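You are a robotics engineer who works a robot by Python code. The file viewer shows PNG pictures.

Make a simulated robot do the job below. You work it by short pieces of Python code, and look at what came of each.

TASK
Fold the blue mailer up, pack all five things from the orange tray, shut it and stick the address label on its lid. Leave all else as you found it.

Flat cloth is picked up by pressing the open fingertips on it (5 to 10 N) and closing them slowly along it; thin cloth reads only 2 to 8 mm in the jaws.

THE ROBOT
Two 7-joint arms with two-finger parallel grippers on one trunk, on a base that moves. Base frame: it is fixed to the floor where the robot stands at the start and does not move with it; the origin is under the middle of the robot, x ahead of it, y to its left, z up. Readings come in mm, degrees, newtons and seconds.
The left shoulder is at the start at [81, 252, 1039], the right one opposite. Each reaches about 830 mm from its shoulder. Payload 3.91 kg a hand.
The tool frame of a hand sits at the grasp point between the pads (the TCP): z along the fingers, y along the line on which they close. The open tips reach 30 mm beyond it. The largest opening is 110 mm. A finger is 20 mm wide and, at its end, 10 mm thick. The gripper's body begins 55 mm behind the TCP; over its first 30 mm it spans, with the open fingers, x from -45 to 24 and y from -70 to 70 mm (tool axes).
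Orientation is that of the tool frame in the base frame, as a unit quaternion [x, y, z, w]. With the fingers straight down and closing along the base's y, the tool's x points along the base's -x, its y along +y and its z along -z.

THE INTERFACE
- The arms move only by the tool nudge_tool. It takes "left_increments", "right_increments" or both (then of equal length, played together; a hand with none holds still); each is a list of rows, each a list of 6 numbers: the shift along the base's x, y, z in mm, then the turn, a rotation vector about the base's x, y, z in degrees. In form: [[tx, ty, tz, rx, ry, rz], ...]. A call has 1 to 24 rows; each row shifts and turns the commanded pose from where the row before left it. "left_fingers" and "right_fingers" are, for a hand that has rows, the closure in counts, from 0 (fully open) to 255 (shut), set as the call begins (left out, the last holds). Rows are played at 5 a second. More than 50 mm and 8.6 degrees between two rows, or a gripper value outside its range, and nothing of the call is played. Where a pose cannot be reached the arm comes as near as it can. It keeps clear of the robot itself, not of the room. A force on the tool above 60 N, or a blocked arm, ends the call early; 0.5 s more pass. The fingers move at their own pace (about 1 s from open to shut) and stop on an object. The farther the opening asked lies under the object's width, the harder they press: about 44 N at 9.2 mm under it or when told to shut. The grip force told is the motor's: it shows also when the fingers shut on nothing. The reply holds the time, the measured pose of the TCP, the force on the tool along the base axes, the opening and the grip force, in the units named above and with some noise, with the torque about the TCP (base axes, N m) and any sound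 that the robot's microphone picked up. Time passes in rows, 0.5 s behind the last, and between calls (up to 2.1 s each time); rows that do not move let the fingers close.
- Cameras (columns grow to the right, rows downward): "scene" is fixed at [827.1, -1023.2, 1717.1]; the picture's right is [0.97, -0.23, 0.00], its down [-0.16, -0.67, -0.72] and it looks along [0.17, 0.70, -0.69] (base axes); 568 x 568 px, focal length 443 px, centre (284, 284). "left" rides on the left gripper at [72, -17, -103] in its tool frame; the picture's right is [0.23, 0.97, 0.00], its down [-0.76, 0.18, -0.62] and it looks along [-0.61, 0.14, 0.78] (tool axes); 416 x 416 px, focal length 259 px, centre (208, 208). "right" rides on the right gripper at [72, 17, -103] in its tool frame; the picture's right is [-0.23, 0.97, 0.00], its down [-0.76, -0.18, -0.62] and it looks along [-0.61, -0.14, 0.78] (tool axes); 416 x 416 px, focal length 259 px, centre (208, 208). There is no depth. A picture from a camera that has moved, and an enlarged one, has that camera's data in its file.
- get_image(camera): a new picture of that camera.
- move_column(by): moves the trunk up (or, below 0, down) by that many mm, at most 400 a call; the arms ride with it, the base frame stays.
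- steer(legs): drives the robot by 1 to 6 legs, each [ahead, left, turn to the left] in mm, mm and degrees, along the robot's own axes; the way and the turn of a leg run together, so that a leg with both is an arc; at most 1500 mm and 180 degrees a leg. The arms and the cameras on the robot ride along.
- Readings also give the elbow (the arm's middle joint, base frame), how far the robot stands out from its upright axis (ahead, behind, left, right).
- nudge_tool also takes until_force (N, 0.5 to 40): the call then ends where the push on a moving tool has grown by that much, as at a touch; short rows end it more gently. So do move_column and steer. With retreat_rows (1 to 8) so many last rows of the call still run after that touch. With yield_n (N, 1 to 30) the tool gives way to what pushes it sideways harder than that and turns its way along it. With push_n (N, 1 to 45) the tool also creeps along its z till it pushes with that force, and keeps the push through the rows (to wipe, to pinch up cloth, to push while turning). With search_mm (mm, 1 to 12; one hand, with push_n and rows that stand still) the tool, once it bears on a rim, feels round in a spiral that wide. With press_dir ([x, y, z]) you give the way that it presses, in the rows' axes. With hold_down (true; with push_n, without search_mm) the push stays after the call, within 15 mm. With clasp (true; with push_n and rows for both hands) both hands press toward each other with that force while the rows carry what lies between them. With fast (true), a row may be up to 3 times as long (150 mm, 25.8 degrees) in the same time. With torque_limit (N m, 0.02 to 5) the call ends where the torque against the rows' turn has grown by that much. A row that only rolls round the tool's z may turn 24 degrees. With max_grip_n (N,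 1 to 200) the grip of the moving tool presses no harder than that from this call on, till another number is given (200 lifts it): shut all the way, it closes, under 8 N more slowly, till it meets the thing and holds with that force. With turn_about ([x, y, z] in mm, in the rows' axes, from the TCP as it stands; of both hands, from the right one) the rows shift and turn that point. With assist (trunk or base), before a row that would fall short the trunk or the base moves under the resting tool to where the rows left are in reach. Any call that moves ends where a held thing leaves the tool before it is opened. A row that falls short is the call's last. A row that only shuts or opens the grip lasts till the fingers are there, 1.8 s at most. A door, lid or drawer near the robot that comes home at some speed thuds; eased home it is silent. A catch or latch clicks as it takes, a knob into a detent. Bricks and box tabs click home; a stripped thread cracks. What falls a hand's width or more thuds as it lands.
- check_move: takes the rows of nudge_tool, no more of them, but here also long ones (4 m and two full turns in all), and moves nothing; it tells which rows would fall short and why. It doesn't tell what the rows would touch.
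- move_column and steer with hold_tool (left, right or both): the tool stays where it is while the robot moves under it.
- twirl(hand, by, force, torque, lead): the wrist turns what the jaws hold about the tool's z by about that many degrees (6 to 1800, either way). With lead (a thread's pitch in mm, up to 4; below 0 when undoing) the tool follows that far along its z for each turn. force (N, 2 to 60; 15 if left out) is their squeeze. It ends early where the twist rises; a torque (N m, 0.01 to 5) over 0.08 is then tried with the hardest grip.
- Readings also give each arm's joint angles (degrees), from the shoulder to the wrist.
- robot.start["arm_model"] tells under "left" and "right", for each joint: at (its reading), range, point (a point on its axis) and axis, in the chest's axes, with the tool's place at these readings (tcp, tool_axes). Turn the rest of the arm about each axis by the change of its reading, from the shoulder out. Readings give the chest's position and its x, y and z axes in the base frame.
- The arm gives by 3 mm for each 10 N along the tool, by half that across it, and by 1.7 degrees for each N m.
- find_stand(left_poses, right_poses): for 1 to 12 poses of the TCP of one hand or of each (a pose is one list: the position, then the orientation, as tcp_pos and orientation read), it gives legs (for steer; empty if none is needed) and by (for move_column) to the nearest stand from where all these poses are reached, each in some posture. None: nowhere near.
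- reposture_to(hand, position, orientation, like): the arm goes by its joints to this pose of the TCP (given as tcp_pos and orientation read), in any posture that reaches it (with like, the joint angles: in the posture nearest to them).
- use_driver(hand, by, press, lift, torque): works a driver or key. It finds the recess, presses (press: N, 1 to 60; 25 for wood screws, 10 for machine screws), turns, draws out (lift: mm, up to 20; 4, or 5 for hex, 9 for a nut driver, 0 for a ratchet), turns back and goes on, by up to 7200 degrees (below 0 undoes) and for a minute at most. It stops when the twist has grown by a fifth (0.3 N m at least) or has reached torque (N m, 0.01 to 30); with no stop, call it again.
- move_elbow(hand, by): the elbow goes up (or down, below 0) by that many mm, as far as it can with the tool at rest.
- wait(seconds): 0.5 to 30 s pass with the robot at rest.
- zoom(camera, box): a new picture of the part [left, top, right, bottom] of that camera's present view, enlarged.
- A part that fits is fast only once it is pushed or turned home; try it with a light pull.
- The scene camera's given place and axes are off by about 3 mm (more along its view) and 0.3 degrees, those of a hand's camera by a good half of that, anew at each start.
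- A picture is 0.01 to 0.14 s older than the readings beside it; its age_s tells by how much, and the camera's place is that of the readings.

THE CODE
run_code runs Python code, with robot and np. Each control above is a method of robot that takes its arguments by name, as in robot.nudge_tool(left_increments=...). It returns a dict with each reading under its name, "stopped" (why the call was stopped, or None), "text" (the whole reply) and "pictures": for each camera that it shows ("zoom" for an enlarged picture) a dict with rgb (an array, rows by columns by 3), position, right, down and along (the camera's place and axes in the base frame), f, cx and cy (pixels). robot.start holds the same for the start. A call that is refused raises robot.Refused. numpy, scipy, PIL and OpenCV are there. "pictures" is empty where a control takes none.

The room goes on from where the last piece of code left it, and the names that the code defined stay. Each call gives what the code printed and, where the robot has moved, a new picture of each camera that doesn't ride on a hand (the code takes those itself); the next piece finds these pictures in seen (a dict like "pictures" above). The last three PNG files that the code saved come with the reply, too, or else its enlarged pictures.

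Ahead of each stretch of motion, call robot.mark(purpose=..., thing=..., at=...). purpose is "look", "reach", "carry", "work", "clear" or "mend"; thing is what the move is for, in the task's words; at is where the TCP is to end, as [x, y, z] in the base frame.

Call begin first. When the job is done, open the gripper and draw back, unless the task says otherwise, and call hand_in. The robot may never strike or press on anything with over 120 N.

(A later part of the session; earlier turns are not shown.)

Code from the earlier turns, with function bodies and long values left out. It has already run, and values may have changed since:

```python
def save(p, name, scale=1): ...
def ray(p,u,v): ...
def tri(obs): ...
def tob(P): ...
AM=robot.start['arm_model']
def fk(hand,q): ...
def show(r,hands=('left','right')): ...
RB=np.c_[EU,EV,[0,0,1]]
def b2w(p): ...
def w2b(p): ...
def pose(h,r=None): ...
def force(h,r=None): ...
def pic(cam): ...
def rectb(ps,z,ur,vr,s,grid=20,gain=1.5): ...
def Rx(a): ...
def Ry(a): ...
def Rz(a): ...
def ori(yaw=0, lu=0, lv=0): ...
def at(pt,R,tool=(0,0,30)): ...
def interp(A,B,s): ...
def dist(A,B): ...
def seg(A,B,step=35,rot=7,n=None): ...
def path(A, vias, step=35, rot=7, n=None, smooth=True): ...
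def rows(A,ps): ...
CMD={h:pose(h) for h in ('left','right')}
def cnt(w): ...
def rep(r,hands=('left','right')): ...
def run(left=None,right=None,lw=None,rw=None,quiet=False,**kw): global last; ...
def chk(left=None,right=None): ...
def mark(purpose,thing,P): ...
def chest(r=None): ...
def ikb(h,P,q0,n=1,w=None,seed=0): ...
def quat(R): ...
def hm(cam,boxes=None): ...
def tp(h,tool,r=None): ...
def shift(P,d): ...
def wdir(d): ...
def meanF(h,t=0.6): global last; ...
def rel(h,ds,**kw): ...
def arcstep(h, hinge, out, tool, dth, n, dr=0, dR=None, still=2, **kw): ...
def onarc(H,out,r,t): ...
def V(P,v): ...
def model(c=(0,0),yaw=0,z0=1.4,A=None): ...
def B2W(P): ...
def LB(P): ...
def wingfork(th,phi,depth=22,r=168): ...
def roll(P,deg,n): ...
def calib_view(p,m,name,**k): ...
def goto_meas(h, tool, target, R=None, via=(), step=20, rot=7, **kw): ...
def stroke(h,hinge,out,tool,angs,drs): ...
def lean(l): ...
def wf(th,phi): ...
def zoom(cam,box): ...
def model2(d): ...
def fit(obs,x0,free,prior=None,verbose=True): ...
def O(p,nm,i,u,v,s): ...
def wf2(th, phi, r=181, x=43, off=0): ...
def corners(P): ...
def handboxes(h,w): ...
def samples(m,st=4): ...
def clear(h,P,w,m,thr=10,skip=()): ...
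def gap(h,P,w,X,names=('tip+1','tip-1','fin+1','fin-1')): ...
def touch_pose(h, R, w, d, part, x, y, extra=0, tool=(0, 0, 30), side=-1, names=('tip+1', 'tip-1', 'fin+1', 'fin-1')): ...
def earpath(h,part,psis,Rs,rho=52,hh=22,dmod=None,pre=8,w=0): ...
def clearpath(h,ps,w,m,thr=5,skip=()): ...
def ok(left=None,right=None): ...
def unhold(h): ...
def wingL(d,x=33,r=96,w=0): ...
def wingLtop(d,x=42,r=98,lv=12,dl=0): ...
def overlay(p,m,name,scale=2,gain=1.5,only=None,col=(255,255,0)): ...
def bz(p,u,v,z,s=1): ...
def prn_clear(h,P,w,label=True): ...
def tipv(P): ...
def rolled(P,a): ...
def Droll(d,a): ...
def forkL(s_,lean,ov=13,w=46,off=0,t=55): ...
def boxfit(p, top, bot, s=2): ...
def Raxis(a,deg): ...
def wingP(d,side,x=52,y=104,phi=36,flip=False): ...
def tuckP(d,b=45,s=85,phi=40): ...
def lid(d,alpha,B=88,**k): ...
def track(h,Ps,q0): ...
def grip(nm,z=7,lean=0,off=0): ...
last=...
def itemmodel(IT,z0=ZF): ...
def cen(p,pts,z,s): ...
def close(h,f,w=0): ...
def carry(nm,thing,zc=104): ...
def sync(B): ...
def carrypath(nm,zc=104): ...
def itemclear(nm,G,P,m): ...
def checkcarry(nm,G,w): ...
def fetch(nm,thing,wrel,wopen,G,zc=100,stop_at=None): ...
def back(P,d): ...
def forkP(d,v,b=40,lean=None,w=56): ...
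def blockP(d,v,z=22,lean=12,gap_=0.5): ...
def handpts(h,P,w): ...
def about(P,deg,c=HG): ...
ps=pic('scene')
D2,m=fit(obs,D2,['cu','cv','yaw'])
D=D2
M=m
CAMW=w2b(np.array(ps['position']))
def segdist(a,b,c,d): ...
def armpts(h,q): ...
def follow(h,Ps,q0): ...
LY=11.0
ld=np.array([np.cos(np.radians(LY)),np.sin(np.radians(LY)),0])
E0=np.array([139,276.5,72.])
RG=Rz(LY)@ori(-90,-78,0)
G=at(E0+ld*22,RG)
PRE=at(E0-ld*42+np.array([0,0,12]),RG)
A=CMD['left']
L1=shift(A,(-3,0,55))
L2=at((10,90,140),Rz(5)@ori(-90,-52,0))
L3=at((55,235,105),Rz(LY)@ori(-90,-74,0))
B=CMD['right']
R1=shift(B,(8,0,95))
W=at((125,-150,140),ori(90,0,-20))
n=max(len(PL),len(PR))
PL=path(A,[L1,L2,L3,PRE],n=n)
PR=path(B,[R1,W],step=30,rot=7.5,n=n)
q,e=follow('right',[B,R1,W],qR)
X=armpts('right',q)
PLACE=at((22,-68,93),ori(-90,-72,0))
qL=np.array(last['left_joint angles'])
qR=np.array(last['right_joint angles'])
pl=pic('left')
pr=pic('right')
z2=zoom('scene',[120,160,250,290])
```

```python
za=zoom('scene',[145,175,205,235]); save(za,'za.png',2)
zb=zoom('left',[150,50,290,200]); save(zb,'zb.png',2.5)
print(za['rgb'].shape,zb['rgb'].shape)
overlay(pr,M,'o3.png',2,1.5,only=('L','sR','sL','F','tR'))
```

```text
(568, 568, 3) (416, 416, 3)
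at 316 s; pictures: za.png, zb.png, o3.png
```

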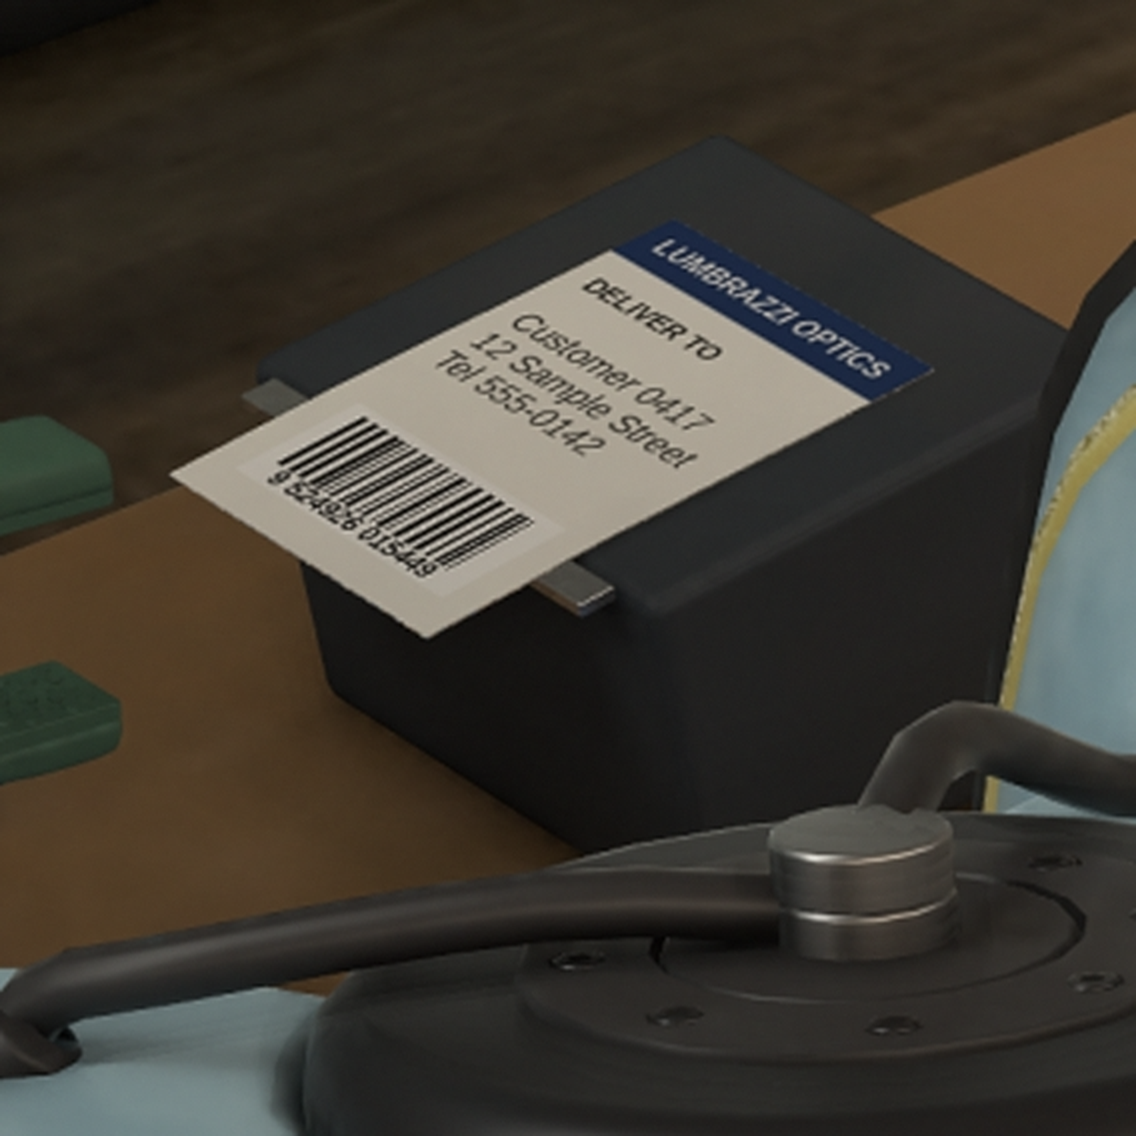

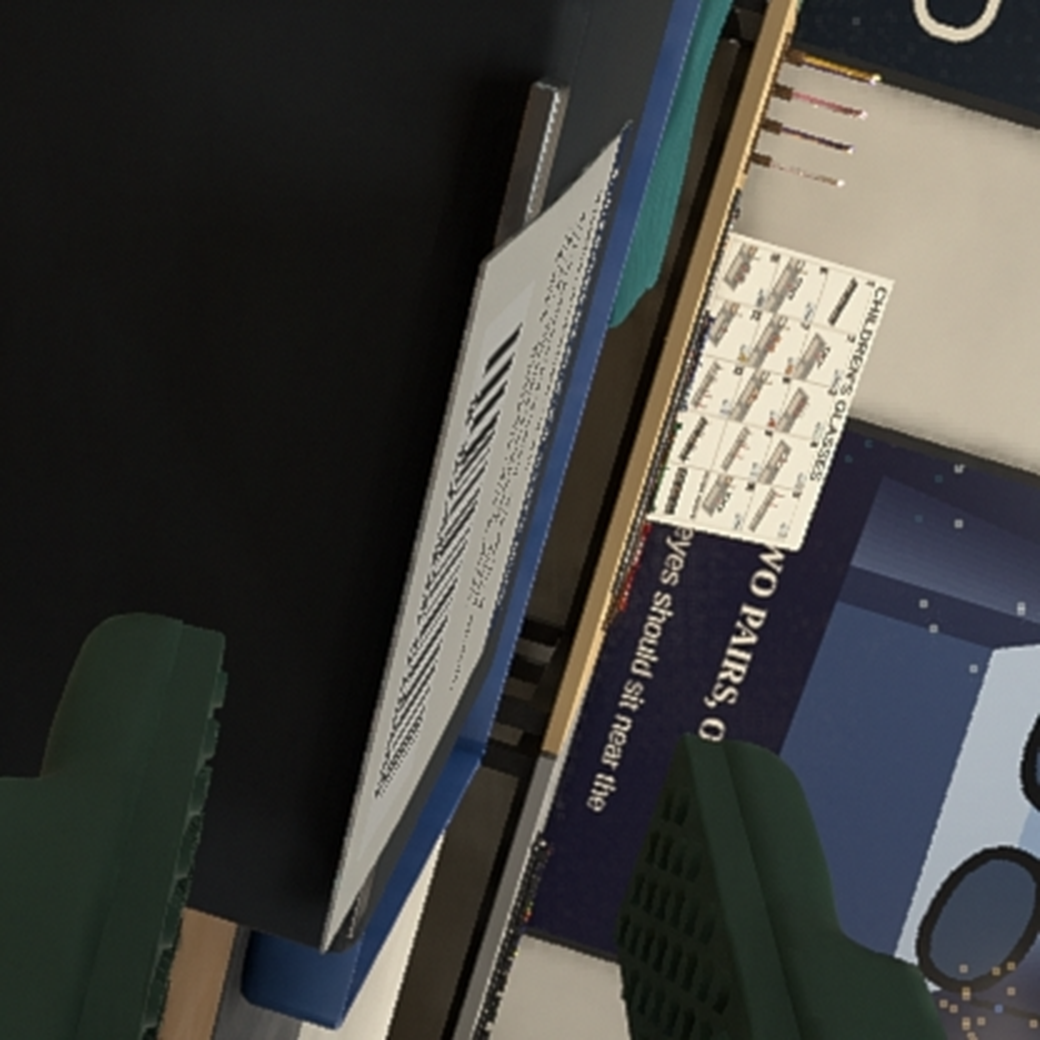

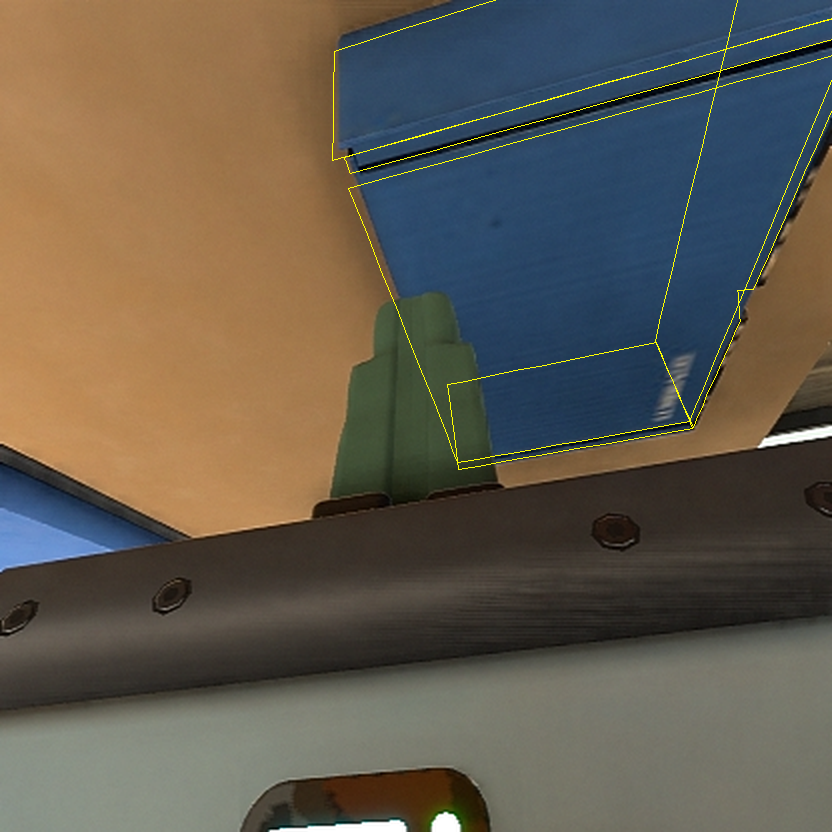

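```python
def t2(a,b):
    X,res=tri([(za,a[0]/2,a[1]/2),(zb,b[0]/2.5,b[1]/2.5)]); return w2b(X).round(1),np.round(res,1)
print('near L',t2((171,474),(485,263)))
print('near R',t2((428,638),(328,947)))
print('far L',t2((672,220),(630,121)))
print('bar L',t2((243,398),(555,87)))
for z in (70,71,72,73):
    print(z,cen(za,[(171,474),(428,638),(934,371),(672,220),(243,398),(581,607)],z,2)[0][:,:2].tolist())
    print('   ',cen(zb,[(485,263),(328,947),(630,121),(555,87)],z,2.5)[0][:,:2].tolist())
print(w2b(np.array(zb['position'])))
```

```text
near L (array([130.2, 308.4,  74.7]), array([0.7, 0.7]))
near R (array([143.4, 233.9,  74.8]), array([0., 0.]))
far L (array([242. , 328. ,  75.7]), array([1.1, 1.1]))
bar L (array([152.1, 324.5,  74.2]), array([0.6, 0.6]))
70 [[133.1, 317.0], [146.0, 241.0], [259.8, 262.6], [246.3, 338.9], [154.7, 332.1], [172.0, 233.2]]
    [[162.6, 307.0], [185.2, 216.4], [304.7, 330.3], [183.4, 325.8]]
71 [[132.5, 315.5], [145.5, 239.5], [259.1, 261.1], [245.7, 337.4], [154.1, 330.6], [171.5, 231.7]]
    [[154.7, 307.3], [176.6, 220.0], [291.5, 329.7], [174.8, 325.3]]
72 [[132.0, 314.0], [145.0, 238.1], [258.5, 259.6], [245.0, 335.8], [153.6, 329.0], [170.9, 230.3]]
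    [[146.9, 307.5], [167.9, 223.7], [278.4, 329.1], [166.2, 324.9]]
73 [[131.5, 312.4], [144.4, 236.7], [257.8, 258.2], [244.4, 334.2], [153.0, 327.5], [170.4, 228.9]]
    [[139.0, 307.8], [159.2, 227.3], [265.2, 328.5], [157.5, 324.5]]
[-47.79840443 314.03406738  96.8       ]
at 316 s; pictures: none, as the robot has not moved
```

```python
LY=10.0; ld=np.array([np.cos(np.radians(LY)),np.sin(np.radians(LY)),0]); E0=np.array([136.8,271.2,74.5])
RG=Rz(LY)@ori(-90,-84,0)
G=at(E0+ld*18.5+np.array([0.5,0,-0.3]),RG)
A=CMD['left']; V=at(E0-ld*6+np.array([0,0,1.0]),RG)
PL=path(A,[V,G],step=14,rot=3)
for a in PL: print(tipv(a).round(1),clear('left',a,30,M,20))
if ok(left=PL):
    mark('reach','address label',G)
    r=run(left=PL,lw=26)
pl=pic('left'); save(pl,'l0.png',2)
za=zoom('scene',[135,175,205,245]); save(za,'za.png',2)
```

```text
[109.2 269.1  81.1] []
[120.6 269.6  78.1] []
[132.1 270.5  75.8] [(15.1, 'body', 'table')]
[143.8 272.4  74.8] [(14.1, 'body', 'table')]
[155.5 274.4  74.2] [(13.5, 'body', 'table')]
t=317.2 stopped=None
  left tip [154.1 273.1  75.6] err [-1.4 -1.3  1.3] 0.3 F [-0.2 -0.5  0.1] M [ 0.01 -0.04 -0.01] w 25.9 g 0.1 q [75, 38, -128, 99, -31, -89, 44]
  > left joints allow a turn about the tool's z of: [230.0, -150.0]
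  > stops so far: 1, the hardest at 63 N
at 317 s; pictures: scene, l0.png, za.png
```

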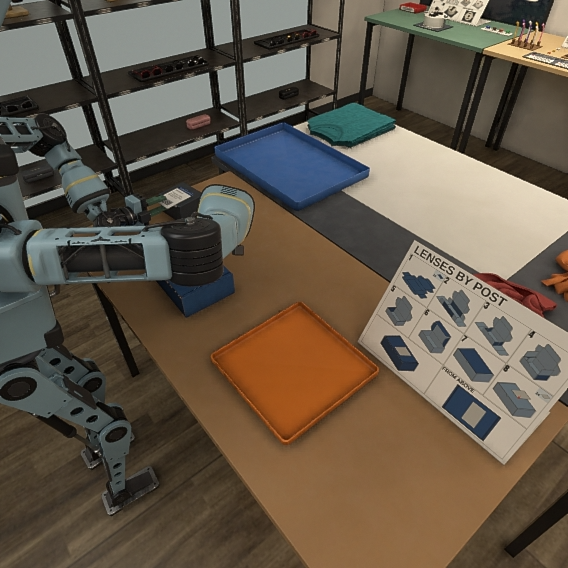

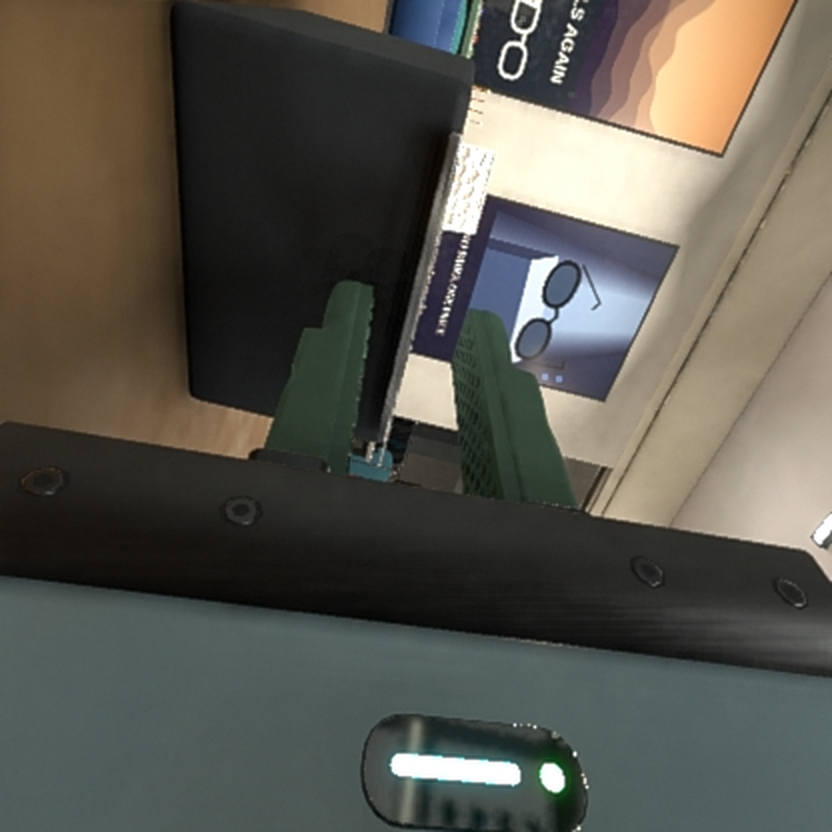

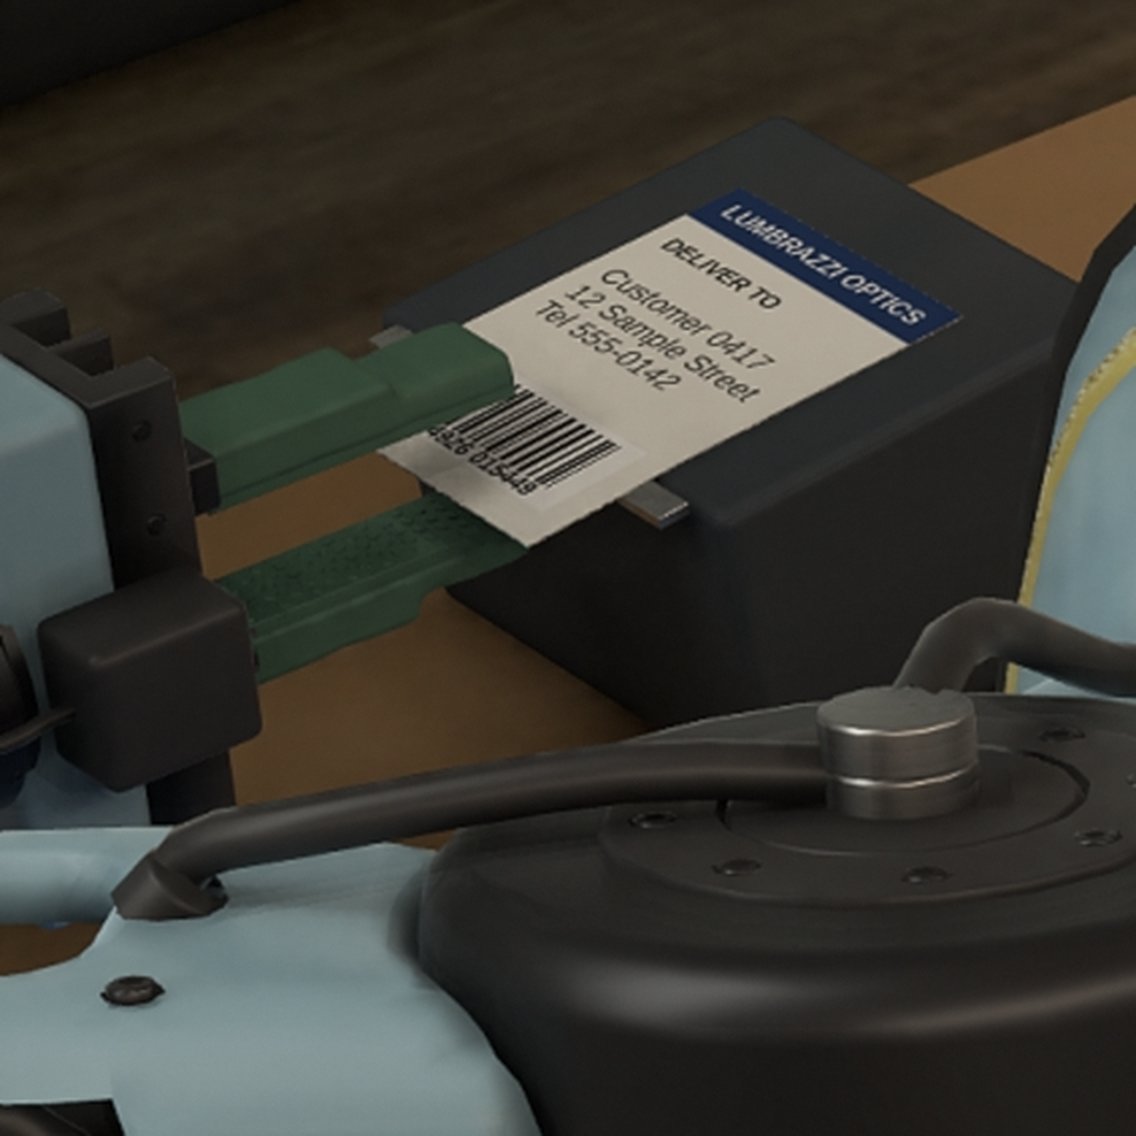

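```python
mark('reach','address label',G)
r=close('left',20)
pl=pic('left'); save(pl,'l0.png',2)
za=zoom('scene',[135,175,205,245]); save(za,'za.png',2)
```

```text
t=318.7 stopped=None
  left tip [153.9 273.3  77.9] err [-1.6 -1.1  3.4] 0.6 F [-0.8  0.4  4.8] M [-0.01 -0.25 -0.19] w 0.2 g 39.2 q [75, 38, -128, 99, -31, -89, 44]
  > left_mean force: [-0.13, -0.25, 1.02]
  > right_mean force: [-0.07, -0.22, 0.05]
  > left joints allow a turn about the tool's z of: [230.0, -150.0]
  > stops so far: 1, the hardest at 63 N
at 319 s; pictures: scene, l0.png, za.png
```

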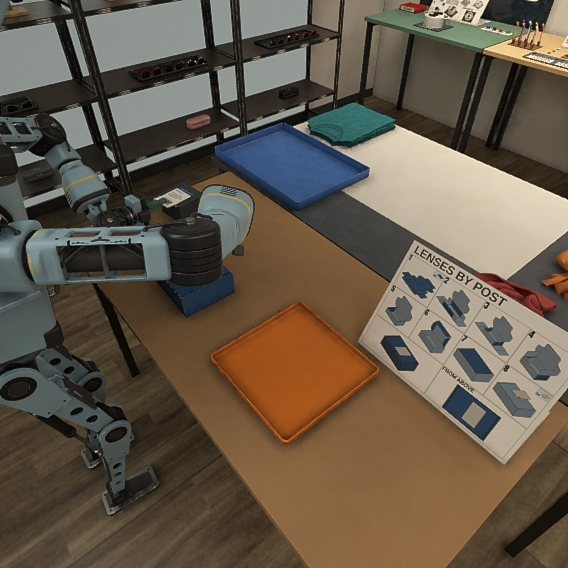

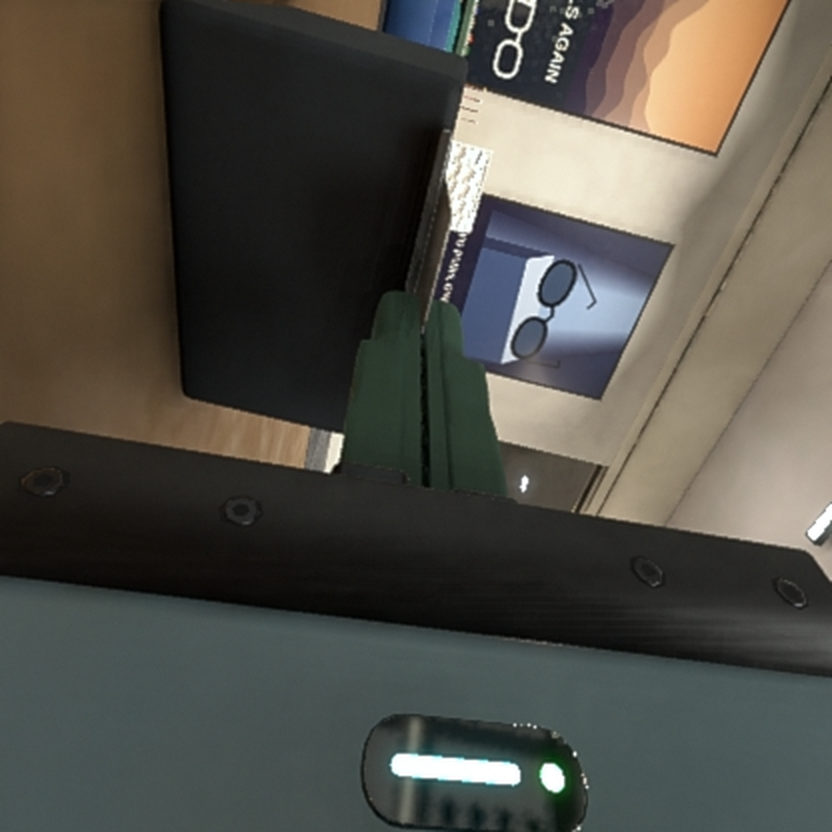

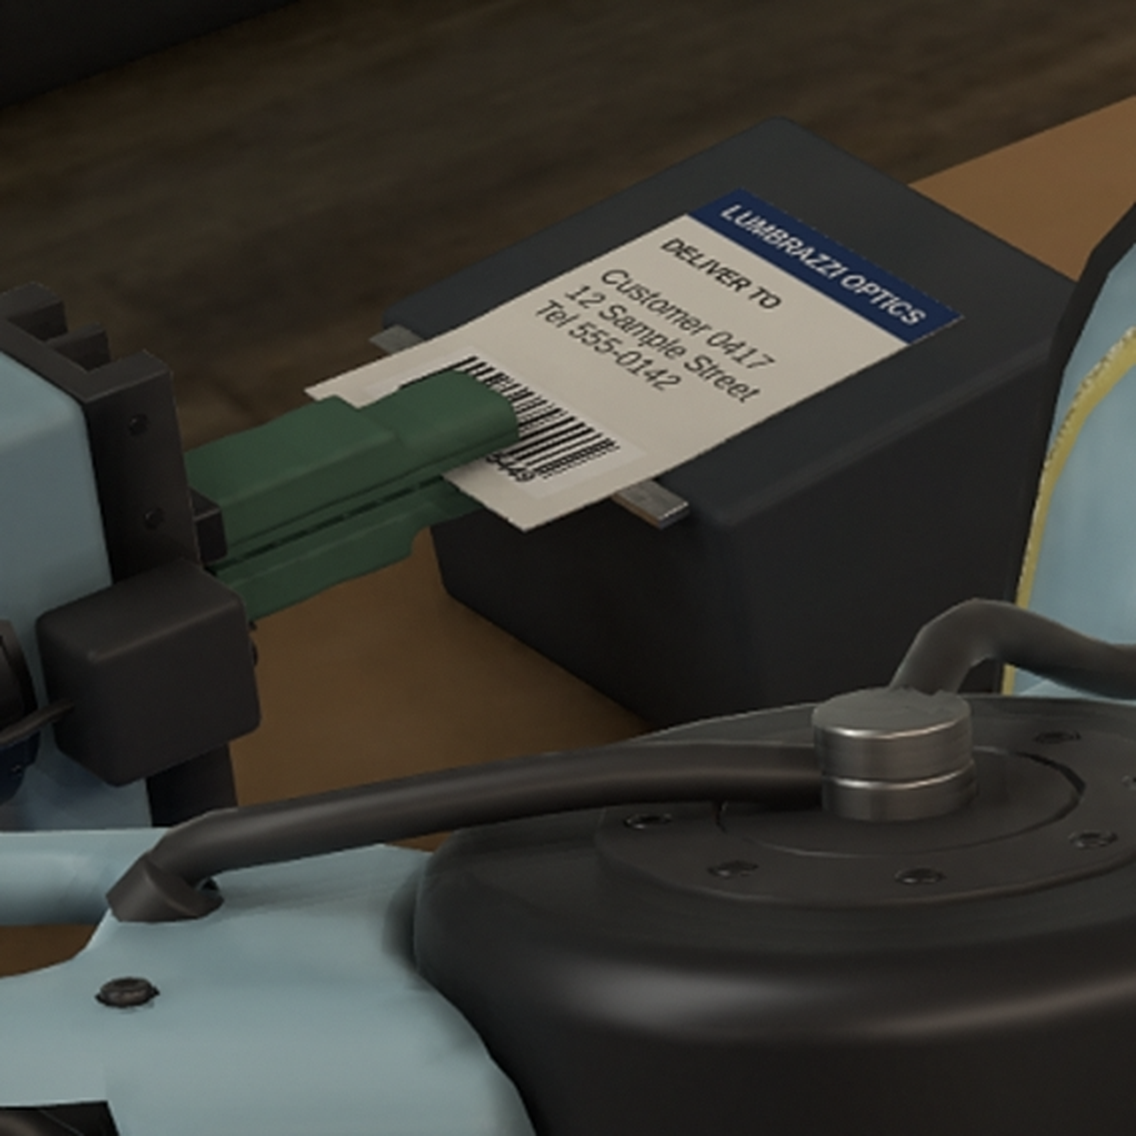

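```python
A=CMD['left']; up=np.array([0,0,1.])
PL=[shift(A,up*h+ld*f) for h,f in ((8,0),(16,1),(24,3),(32,5),(40,8),(48,11))]
mark('work','address label',PL[-1])
r=run(left=PL,until_force=15)
pl=pic('left'); save(pl,'l0.png',2)
za=zoom('scene',[135,170,205,240]); save(za,'za.png',2)
```

```text
t=321.0 stopped=None
  left tip [165.  275.  122.6] err [-1.4 -1.3  0.4] 0.2 F [-0.1 -0.7  0.3] M [ 0.01 -0.02 -0.03] w 0.2 g 39.7 q [78, 44, -123, 106, -30, -86, 37]
  > left joints allow a turn about the tool's z of: [220.0, -240.0]
  > stops so far: 1, the hardest at 63 N
at 321 s; pictures: scene, l0.png, za.png
```

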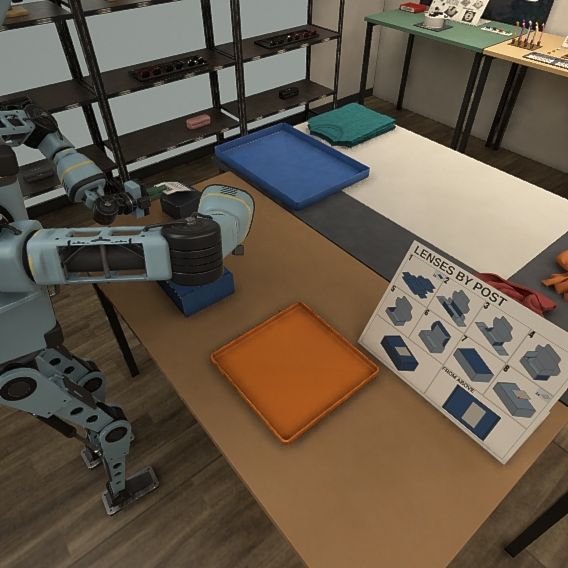

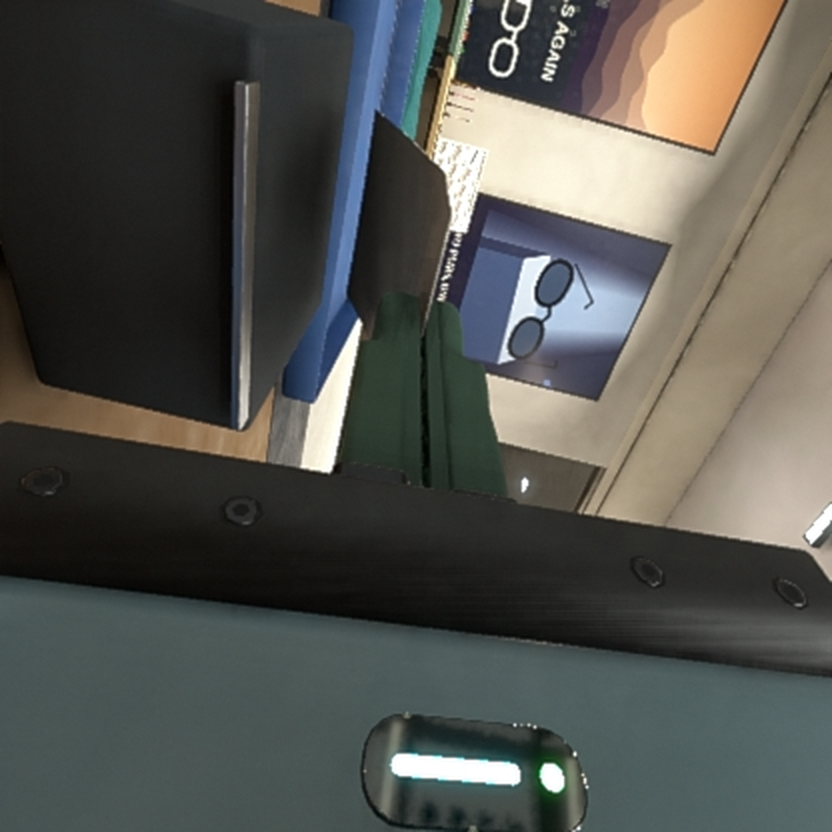

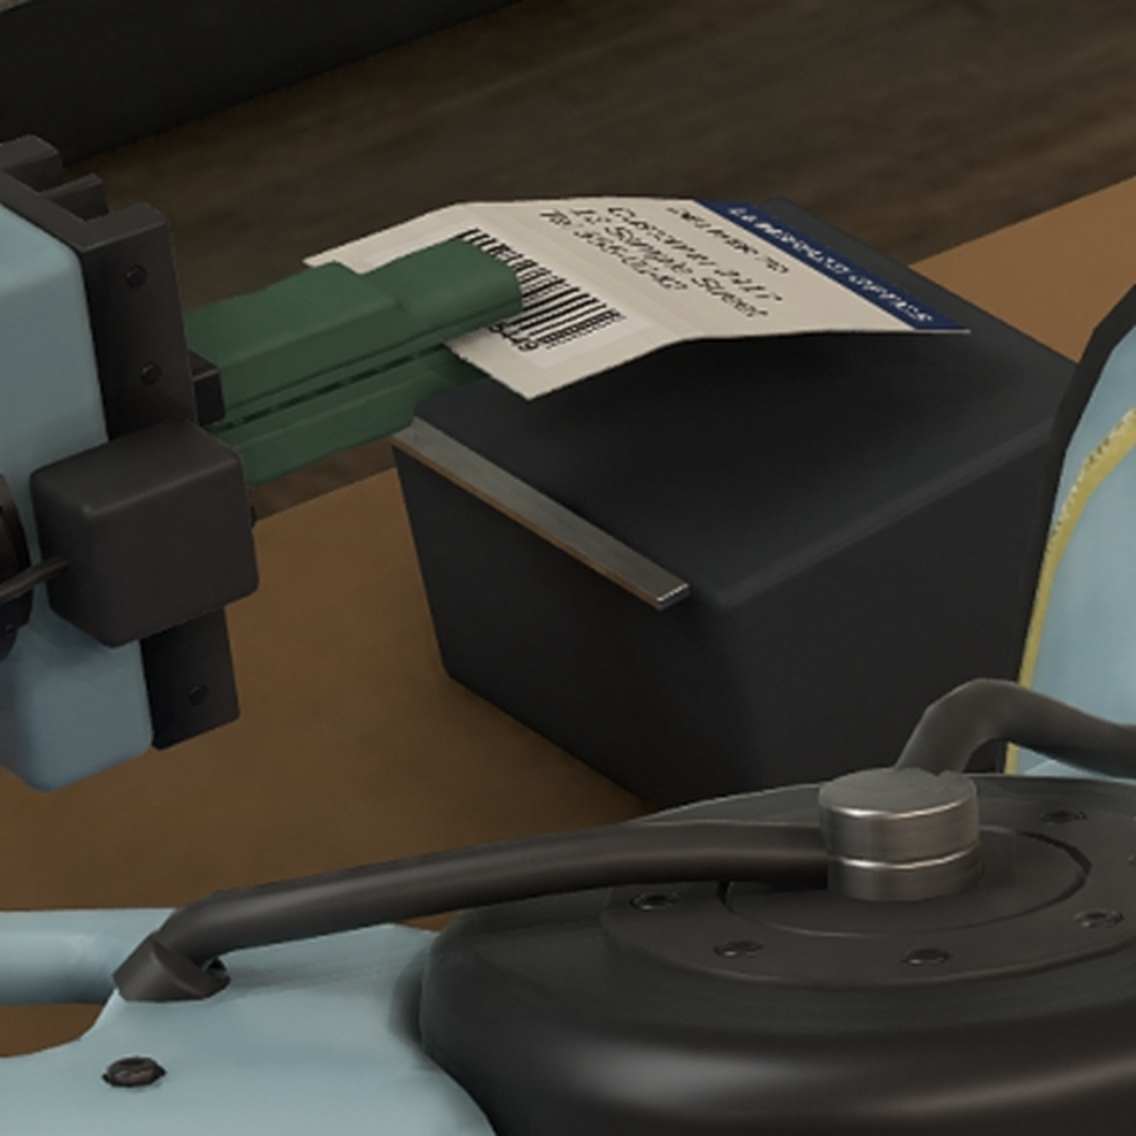

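```python
zb=zoom('left',[140,45,270,175]); save(zb,'zb.png',2.5)
P=pose('left'); T=tipv(P); lat=np.array([-ld[1],ld[0],0])
def onplane(p,u,v,s,p0,n):
    o,d=ray(p,u/s,v/s); o=w2b(o); d=RB.T@d
    return o+d*((p0-o)@n)/(d@n)
for side,pts in ((+38,[(303,260),(455,203),(610,195),(745,200)]),(-38,[(527,398),(680,340),(832,331),(971,331)])):
    X=np.array([onplane(za,u,v,2,E0+lat*side,lat) for u,v in pts])
    print(side,np.c_[(X-T)@ld,X[:,2]].round(1).tolist(),np.linalg.norm(np.diff(X,axis=0),axis=1).round(1))
print((T-E0)@lat)
```

```text
38 [[-17.6, 125.4], [20.0, 122.2], [57.0, 107.7], [90.0, 91.9]] [37.7 39.8 36.5]
-38 [[-17.8, 124.9], [19.8, 121.1], [56.2, 106.4], [90.5, 90.7]] [37.8 39.3 37.7]
-1.1021253925072831
at 321 s; pictures: zb.png
```

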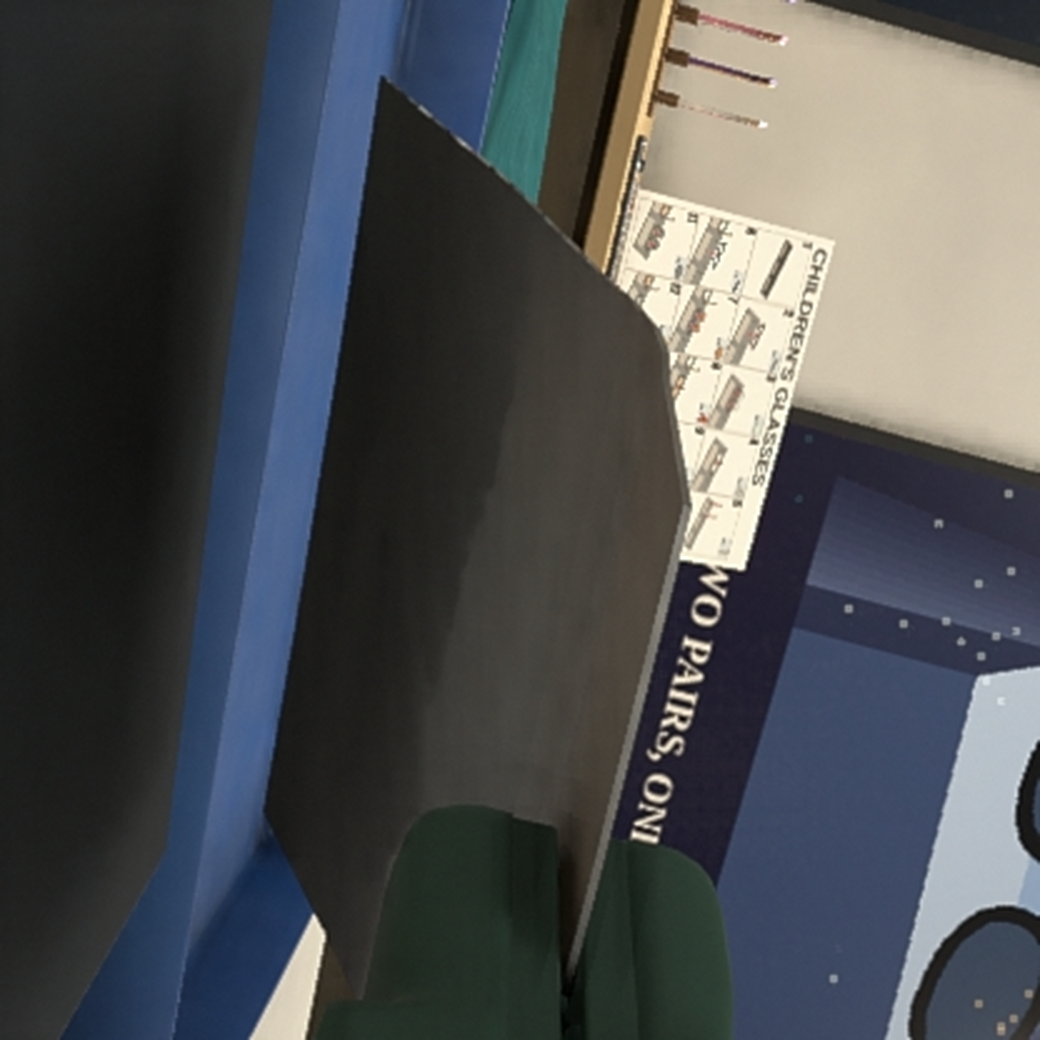

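```python
A=CMD['left']; BY=0.7
RH=Rz(BY)@ori(-90,-84,0)
HOV=at((24,-70.5,121),RH)
V1=at((95,235,145),Rz(8)@ori(-90,-84,0)); V2=at((35,120,148),Rz(4)@ori(-90,-84,0)); V3=at((24,-50,138),RH)
PL=path(A,[V1,V2,V3,HOV],step=28,rot=5)
XR=handpts('right',CMD['right'],0)
for a in PL: print(tipv(a).round(),clear('left',a,0,M,25)[:2],prn_clear('left',a,0,False),round(gap('left',a,0,XR,names=list(handboxes('left',0)))))
LAY=at((20,-70.5,93),Rz(BY)@ori(-90,-72,0))
print(clear('left',LAY,0,M,25))
print(ok(left=PL), ok(left=PL+[LAY,shift(LAY,(-40,0,14))]))
```

```text
[144. 263. 129.] [] 54.0 338
[121. 250. 137.] [] 76.0 335
[ 99. 236. 143.] [] 98.0 325
[ 84. 213. 146.] [] 115.0 309
[ 71. 189. 146.] [] 129.0 291
[ 58. 165. 147.] [] 146.0 275
[ 46. 140. 147.] [] 166.0 260
[ 35. 115. 148.] [] 186.0 241
[ 33.  88. 146.] [] 203.0 220
[ 31.  61. 145.] [] 221.0 198
[ 29.  33. 143.] [] 241.0 179
[ 28.   6. 141.] [] 262.0 158
[ 26. -21. 140.] [] 284.0 137
[ 24. -48. 136.] [] 306.0 118
[ 24. -70. 121.] [] 323.0 105
[(3.1, 'tip-1', 'L'), (7.6, 'fin-1', 'L'), (8.6, 'fin-1', 'T'), (10.0, 'fin-1', 'F'), (13.7, 'tip-1', 'T'), (15.9, 'tip+1', 'L')]
True True
at 321 s; pictures: scene
```

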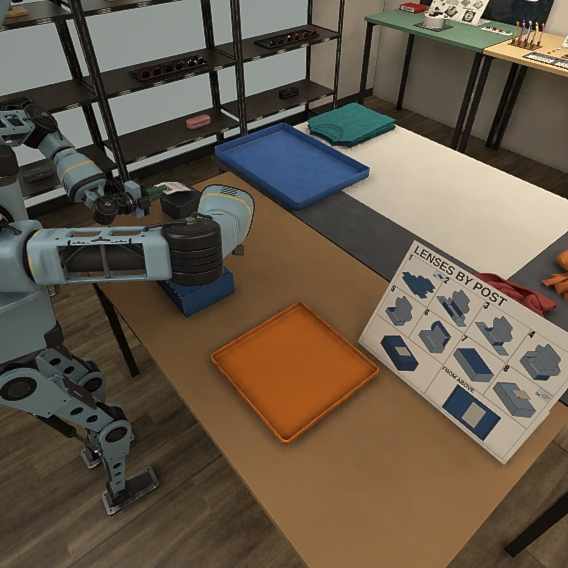

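```python
HOV=at((24,-70.5,123),RH)
PL=path(A,[V1,V2,V3,HOV],step=28,rot=5)
PL=PL[:-1]+[interp(PL[-2],HOV,0.6),interp(PL[-2],HOV,0.9),HOV]
mark('carry','address label',HOV)
r=run(left=PL)
pl=pic('left'); save(pl,'l0.png',2)
pr=pic('right'); save(pr,'r0.png',2)
za=zoom('scene',[135,215,245,325]); save(za,'za.png',2)
```

```text
t=324.7 stopped=None
  left tip [ 23.2 -70.4 123.7] err [-0.8 -0.   0.7] 0.2 F [-0.4  0.2  0.4] M [ 0.02 -0.02 -0.01] w 0.2 g 39.1 q [41, 2, -95, 96, -52, -97, 0]
  > left joints allow a turn about the tool's z of: [190.0, -150.0]
  > stops so far: 1, the hardest at 63 N
at 325 s; pictures: scene, l0.png, r0.png, za.png
```

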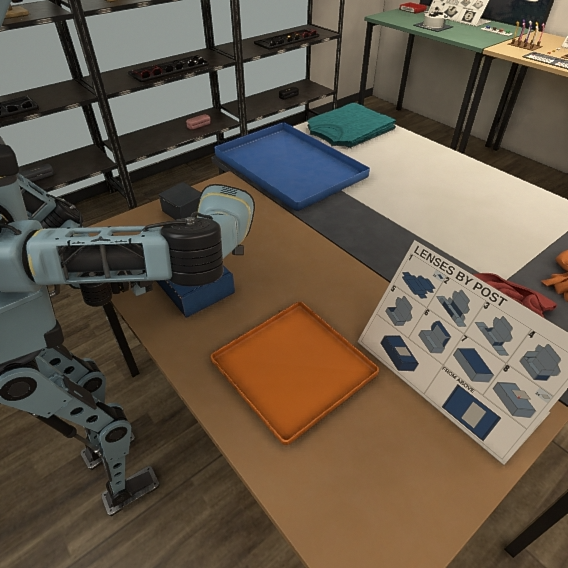

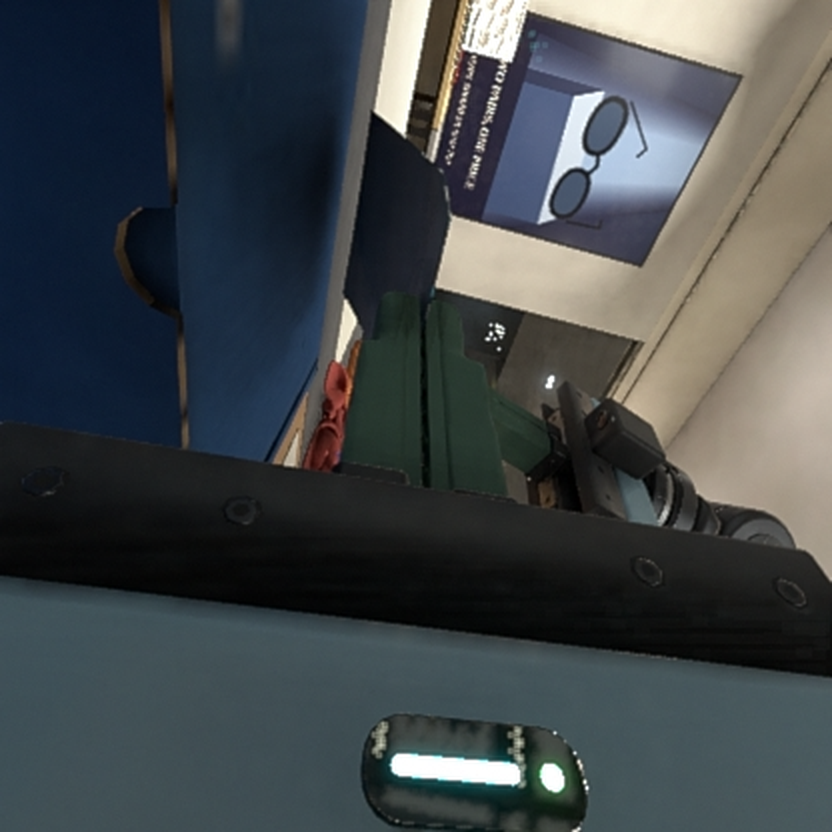

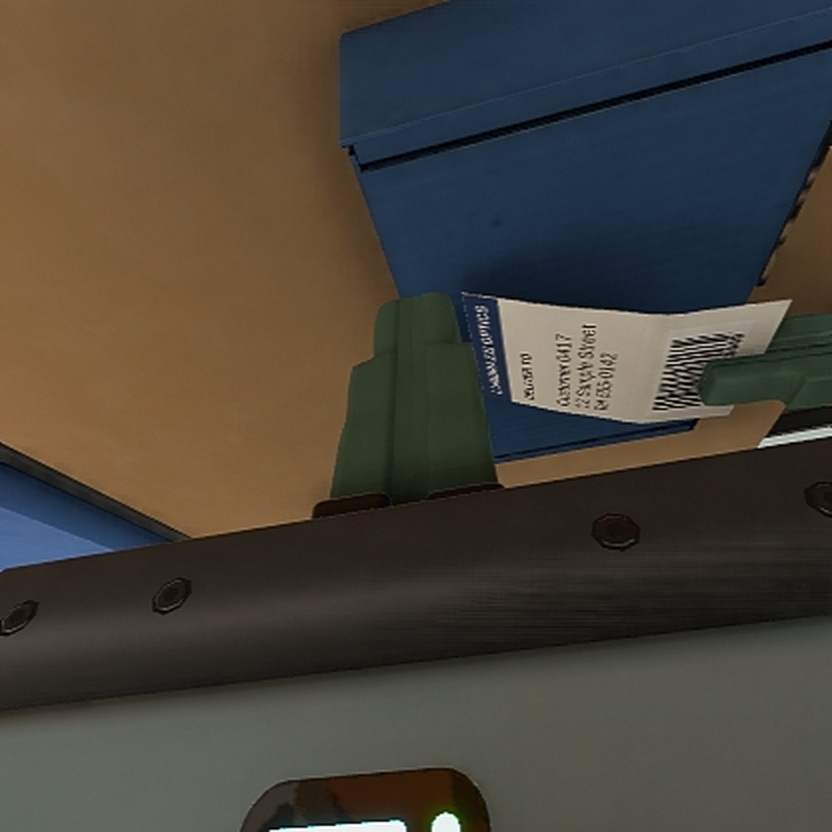

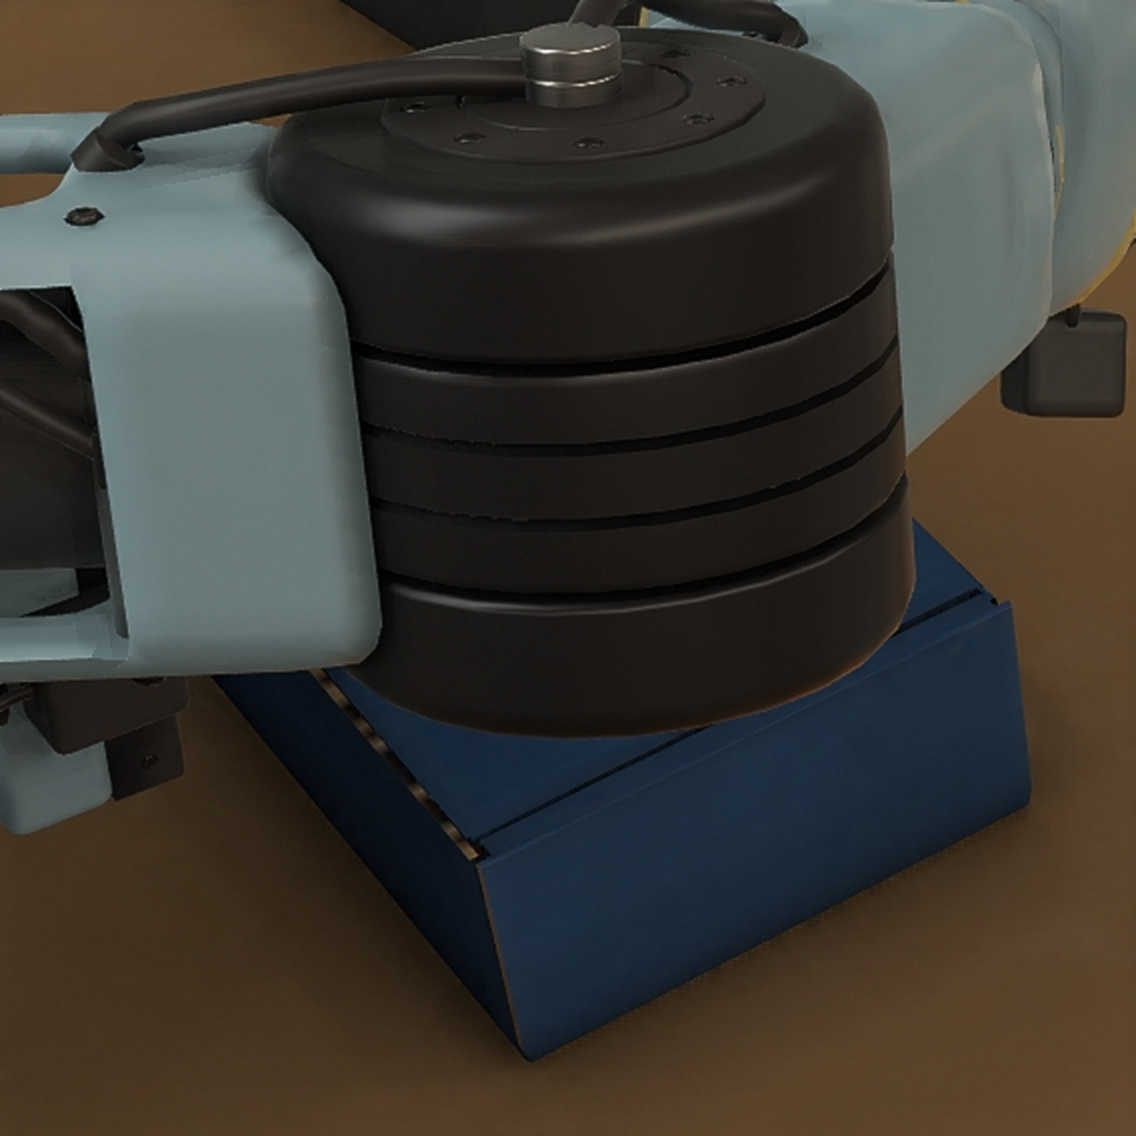

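```python
obs=[O(pr,'sR',2,340,148,2),O(pr,'sR',3,341,36,2),O(za,'sR',0,531,1061,2),O(za,'sR',1,481,865,2),O(za,'sR',2,1010,603,2),O(za,'sR',3,1030,800,2)]
D3,m3=fit(obs,D,['cu','cv','yaw'])
print('notch ends',cen(pl,[(171,207),(180,317)],77.5,2))
print('lid back edge',cen(pr,[(362,172),(398,296)],79,2)[0],'front',cen(pr,[(826,143),(693,425)],79,2)[0])
ex=np.array([0,1.,0])
X=np.array([onplane(pr,u,v,2,np.array([0,-70.4+1.1-38,0]),ex) for u,v in [(792,299),(667,315),(560,307),(461,293)]]); print(X.round(1))
X=np.array([onplane(pl,u,v,2,np.array([0,-70.4+1.1+38,0]),ex) for u,v in [(449,218),(443,172),(372,111)]]); print(X.round(1))
```

```text
{'cu': 58.2, 'cv': -48.8, 'yaw': -0.0} res [0.9 1.8 2.1 1.3 1.  1.3]
notch ends (array([[-25.4, -35.4,  77.5],
       [-24. , -57. ,  77.5]]), array([-24.7, -46.2,  77.5]))
lid back edge [[ 133.6 -164.1   79. ]
 [ 136.3 -105.3   79. ]] front [[ -21.9 -131.9   79. ]
 [ -21.6   66.    79. ]]
[[  -1.3 -107.3  123. ]
 [  38.6 -107.3  119.2]
 [  73.3 -107.3  105.3]
 [ 109.5 -107.3   87.2]]
[[ -2.9 -31.3 123.8]
 [ 37.  -31.3 120.3]
 [102.8 -31.3  89.8]]
at 325 s; pictures: none, as the robot has not moved
```

```python
D=D3; M=m3; BY=0.3
A=CMD['left']
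TD=at((27.5,-69.8,110),Rz(BY)@ori(-90,-84,0)); LAY=at((23.5,-69.8,92.5),Rz(BY)@ori(-90,-72,0))
PL=seg(A,TD,5,3)+seg(TD,LAY,4.5,3)
B=CMD['right']; RP=ori(90,0,-3); OV=at((98,-69,94),RP)
PR=path(B,[at((102,-85,125),ori(90,0,-6)),OV],n=len(PL)+1)
print(len(PL))
for a,b in zip(PL+[LAY],PR): print(tipv(a).round(),tipv(b).round(),round(gap('left',a,0,handpts('right',b,0),names=list(handboxes('left',0)))))
if ok(left=PL,right=PR):
    mark('carry','address label',LAY)
    r=run(left=PL,right=PR)
pl=pic('left'); save(pl,'l0.png',2)
pr=pic('right'); save(pr,'r0.png',2)
```

```text
7
[ 25. -70. 119.] [ 121. -138.  137.] 94
[ 26. -70. 114.] [ 117. -127.  134.] 85
[ 28. -70. 110.] [ 113. -115.  132.] 76
[ 27. -70. 106.] [ 108. -103.  129.] 69
[ 26. -70. 101.] [105. -92. 125.] 65
[ 25. -70.  97.] [101. -82. 117.] 61
[ 23. -70.  92.] [100. -75. 106.] 59
[ 24. -70.  92.] [ 98. -69.  94.] 56
t=326.8 stopped=None
  left tip [ 22.1 -71.3  92.1] err [-1.4 -1.5 -0.4] 0.1 F [-0.4  1.1  0. ] M [0.   0.01 0.03] w 0.2 g 38.9 q [39, 3, -91, 98, -42, -95, -3]
  right tip [ 96.1 -70.4  94.5] err [-1.9 -1.5  0.5] 0.3 F [-0.3 -0.5 -0.2] M [0.01 0.04 0.  ] w 0.0 g 0.0 q [100, 18, -116, 89, 93, -62, -21]
  > left joints allow a turn about the tool's z of: [210.0, -90.0]
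  > right joints allow a turn about the tool's z of: [190.0, -150.0]
  > stops so far: 1, the hardest at 63 N
at 327 s; pictures: scene, l0.png, r0.png
```

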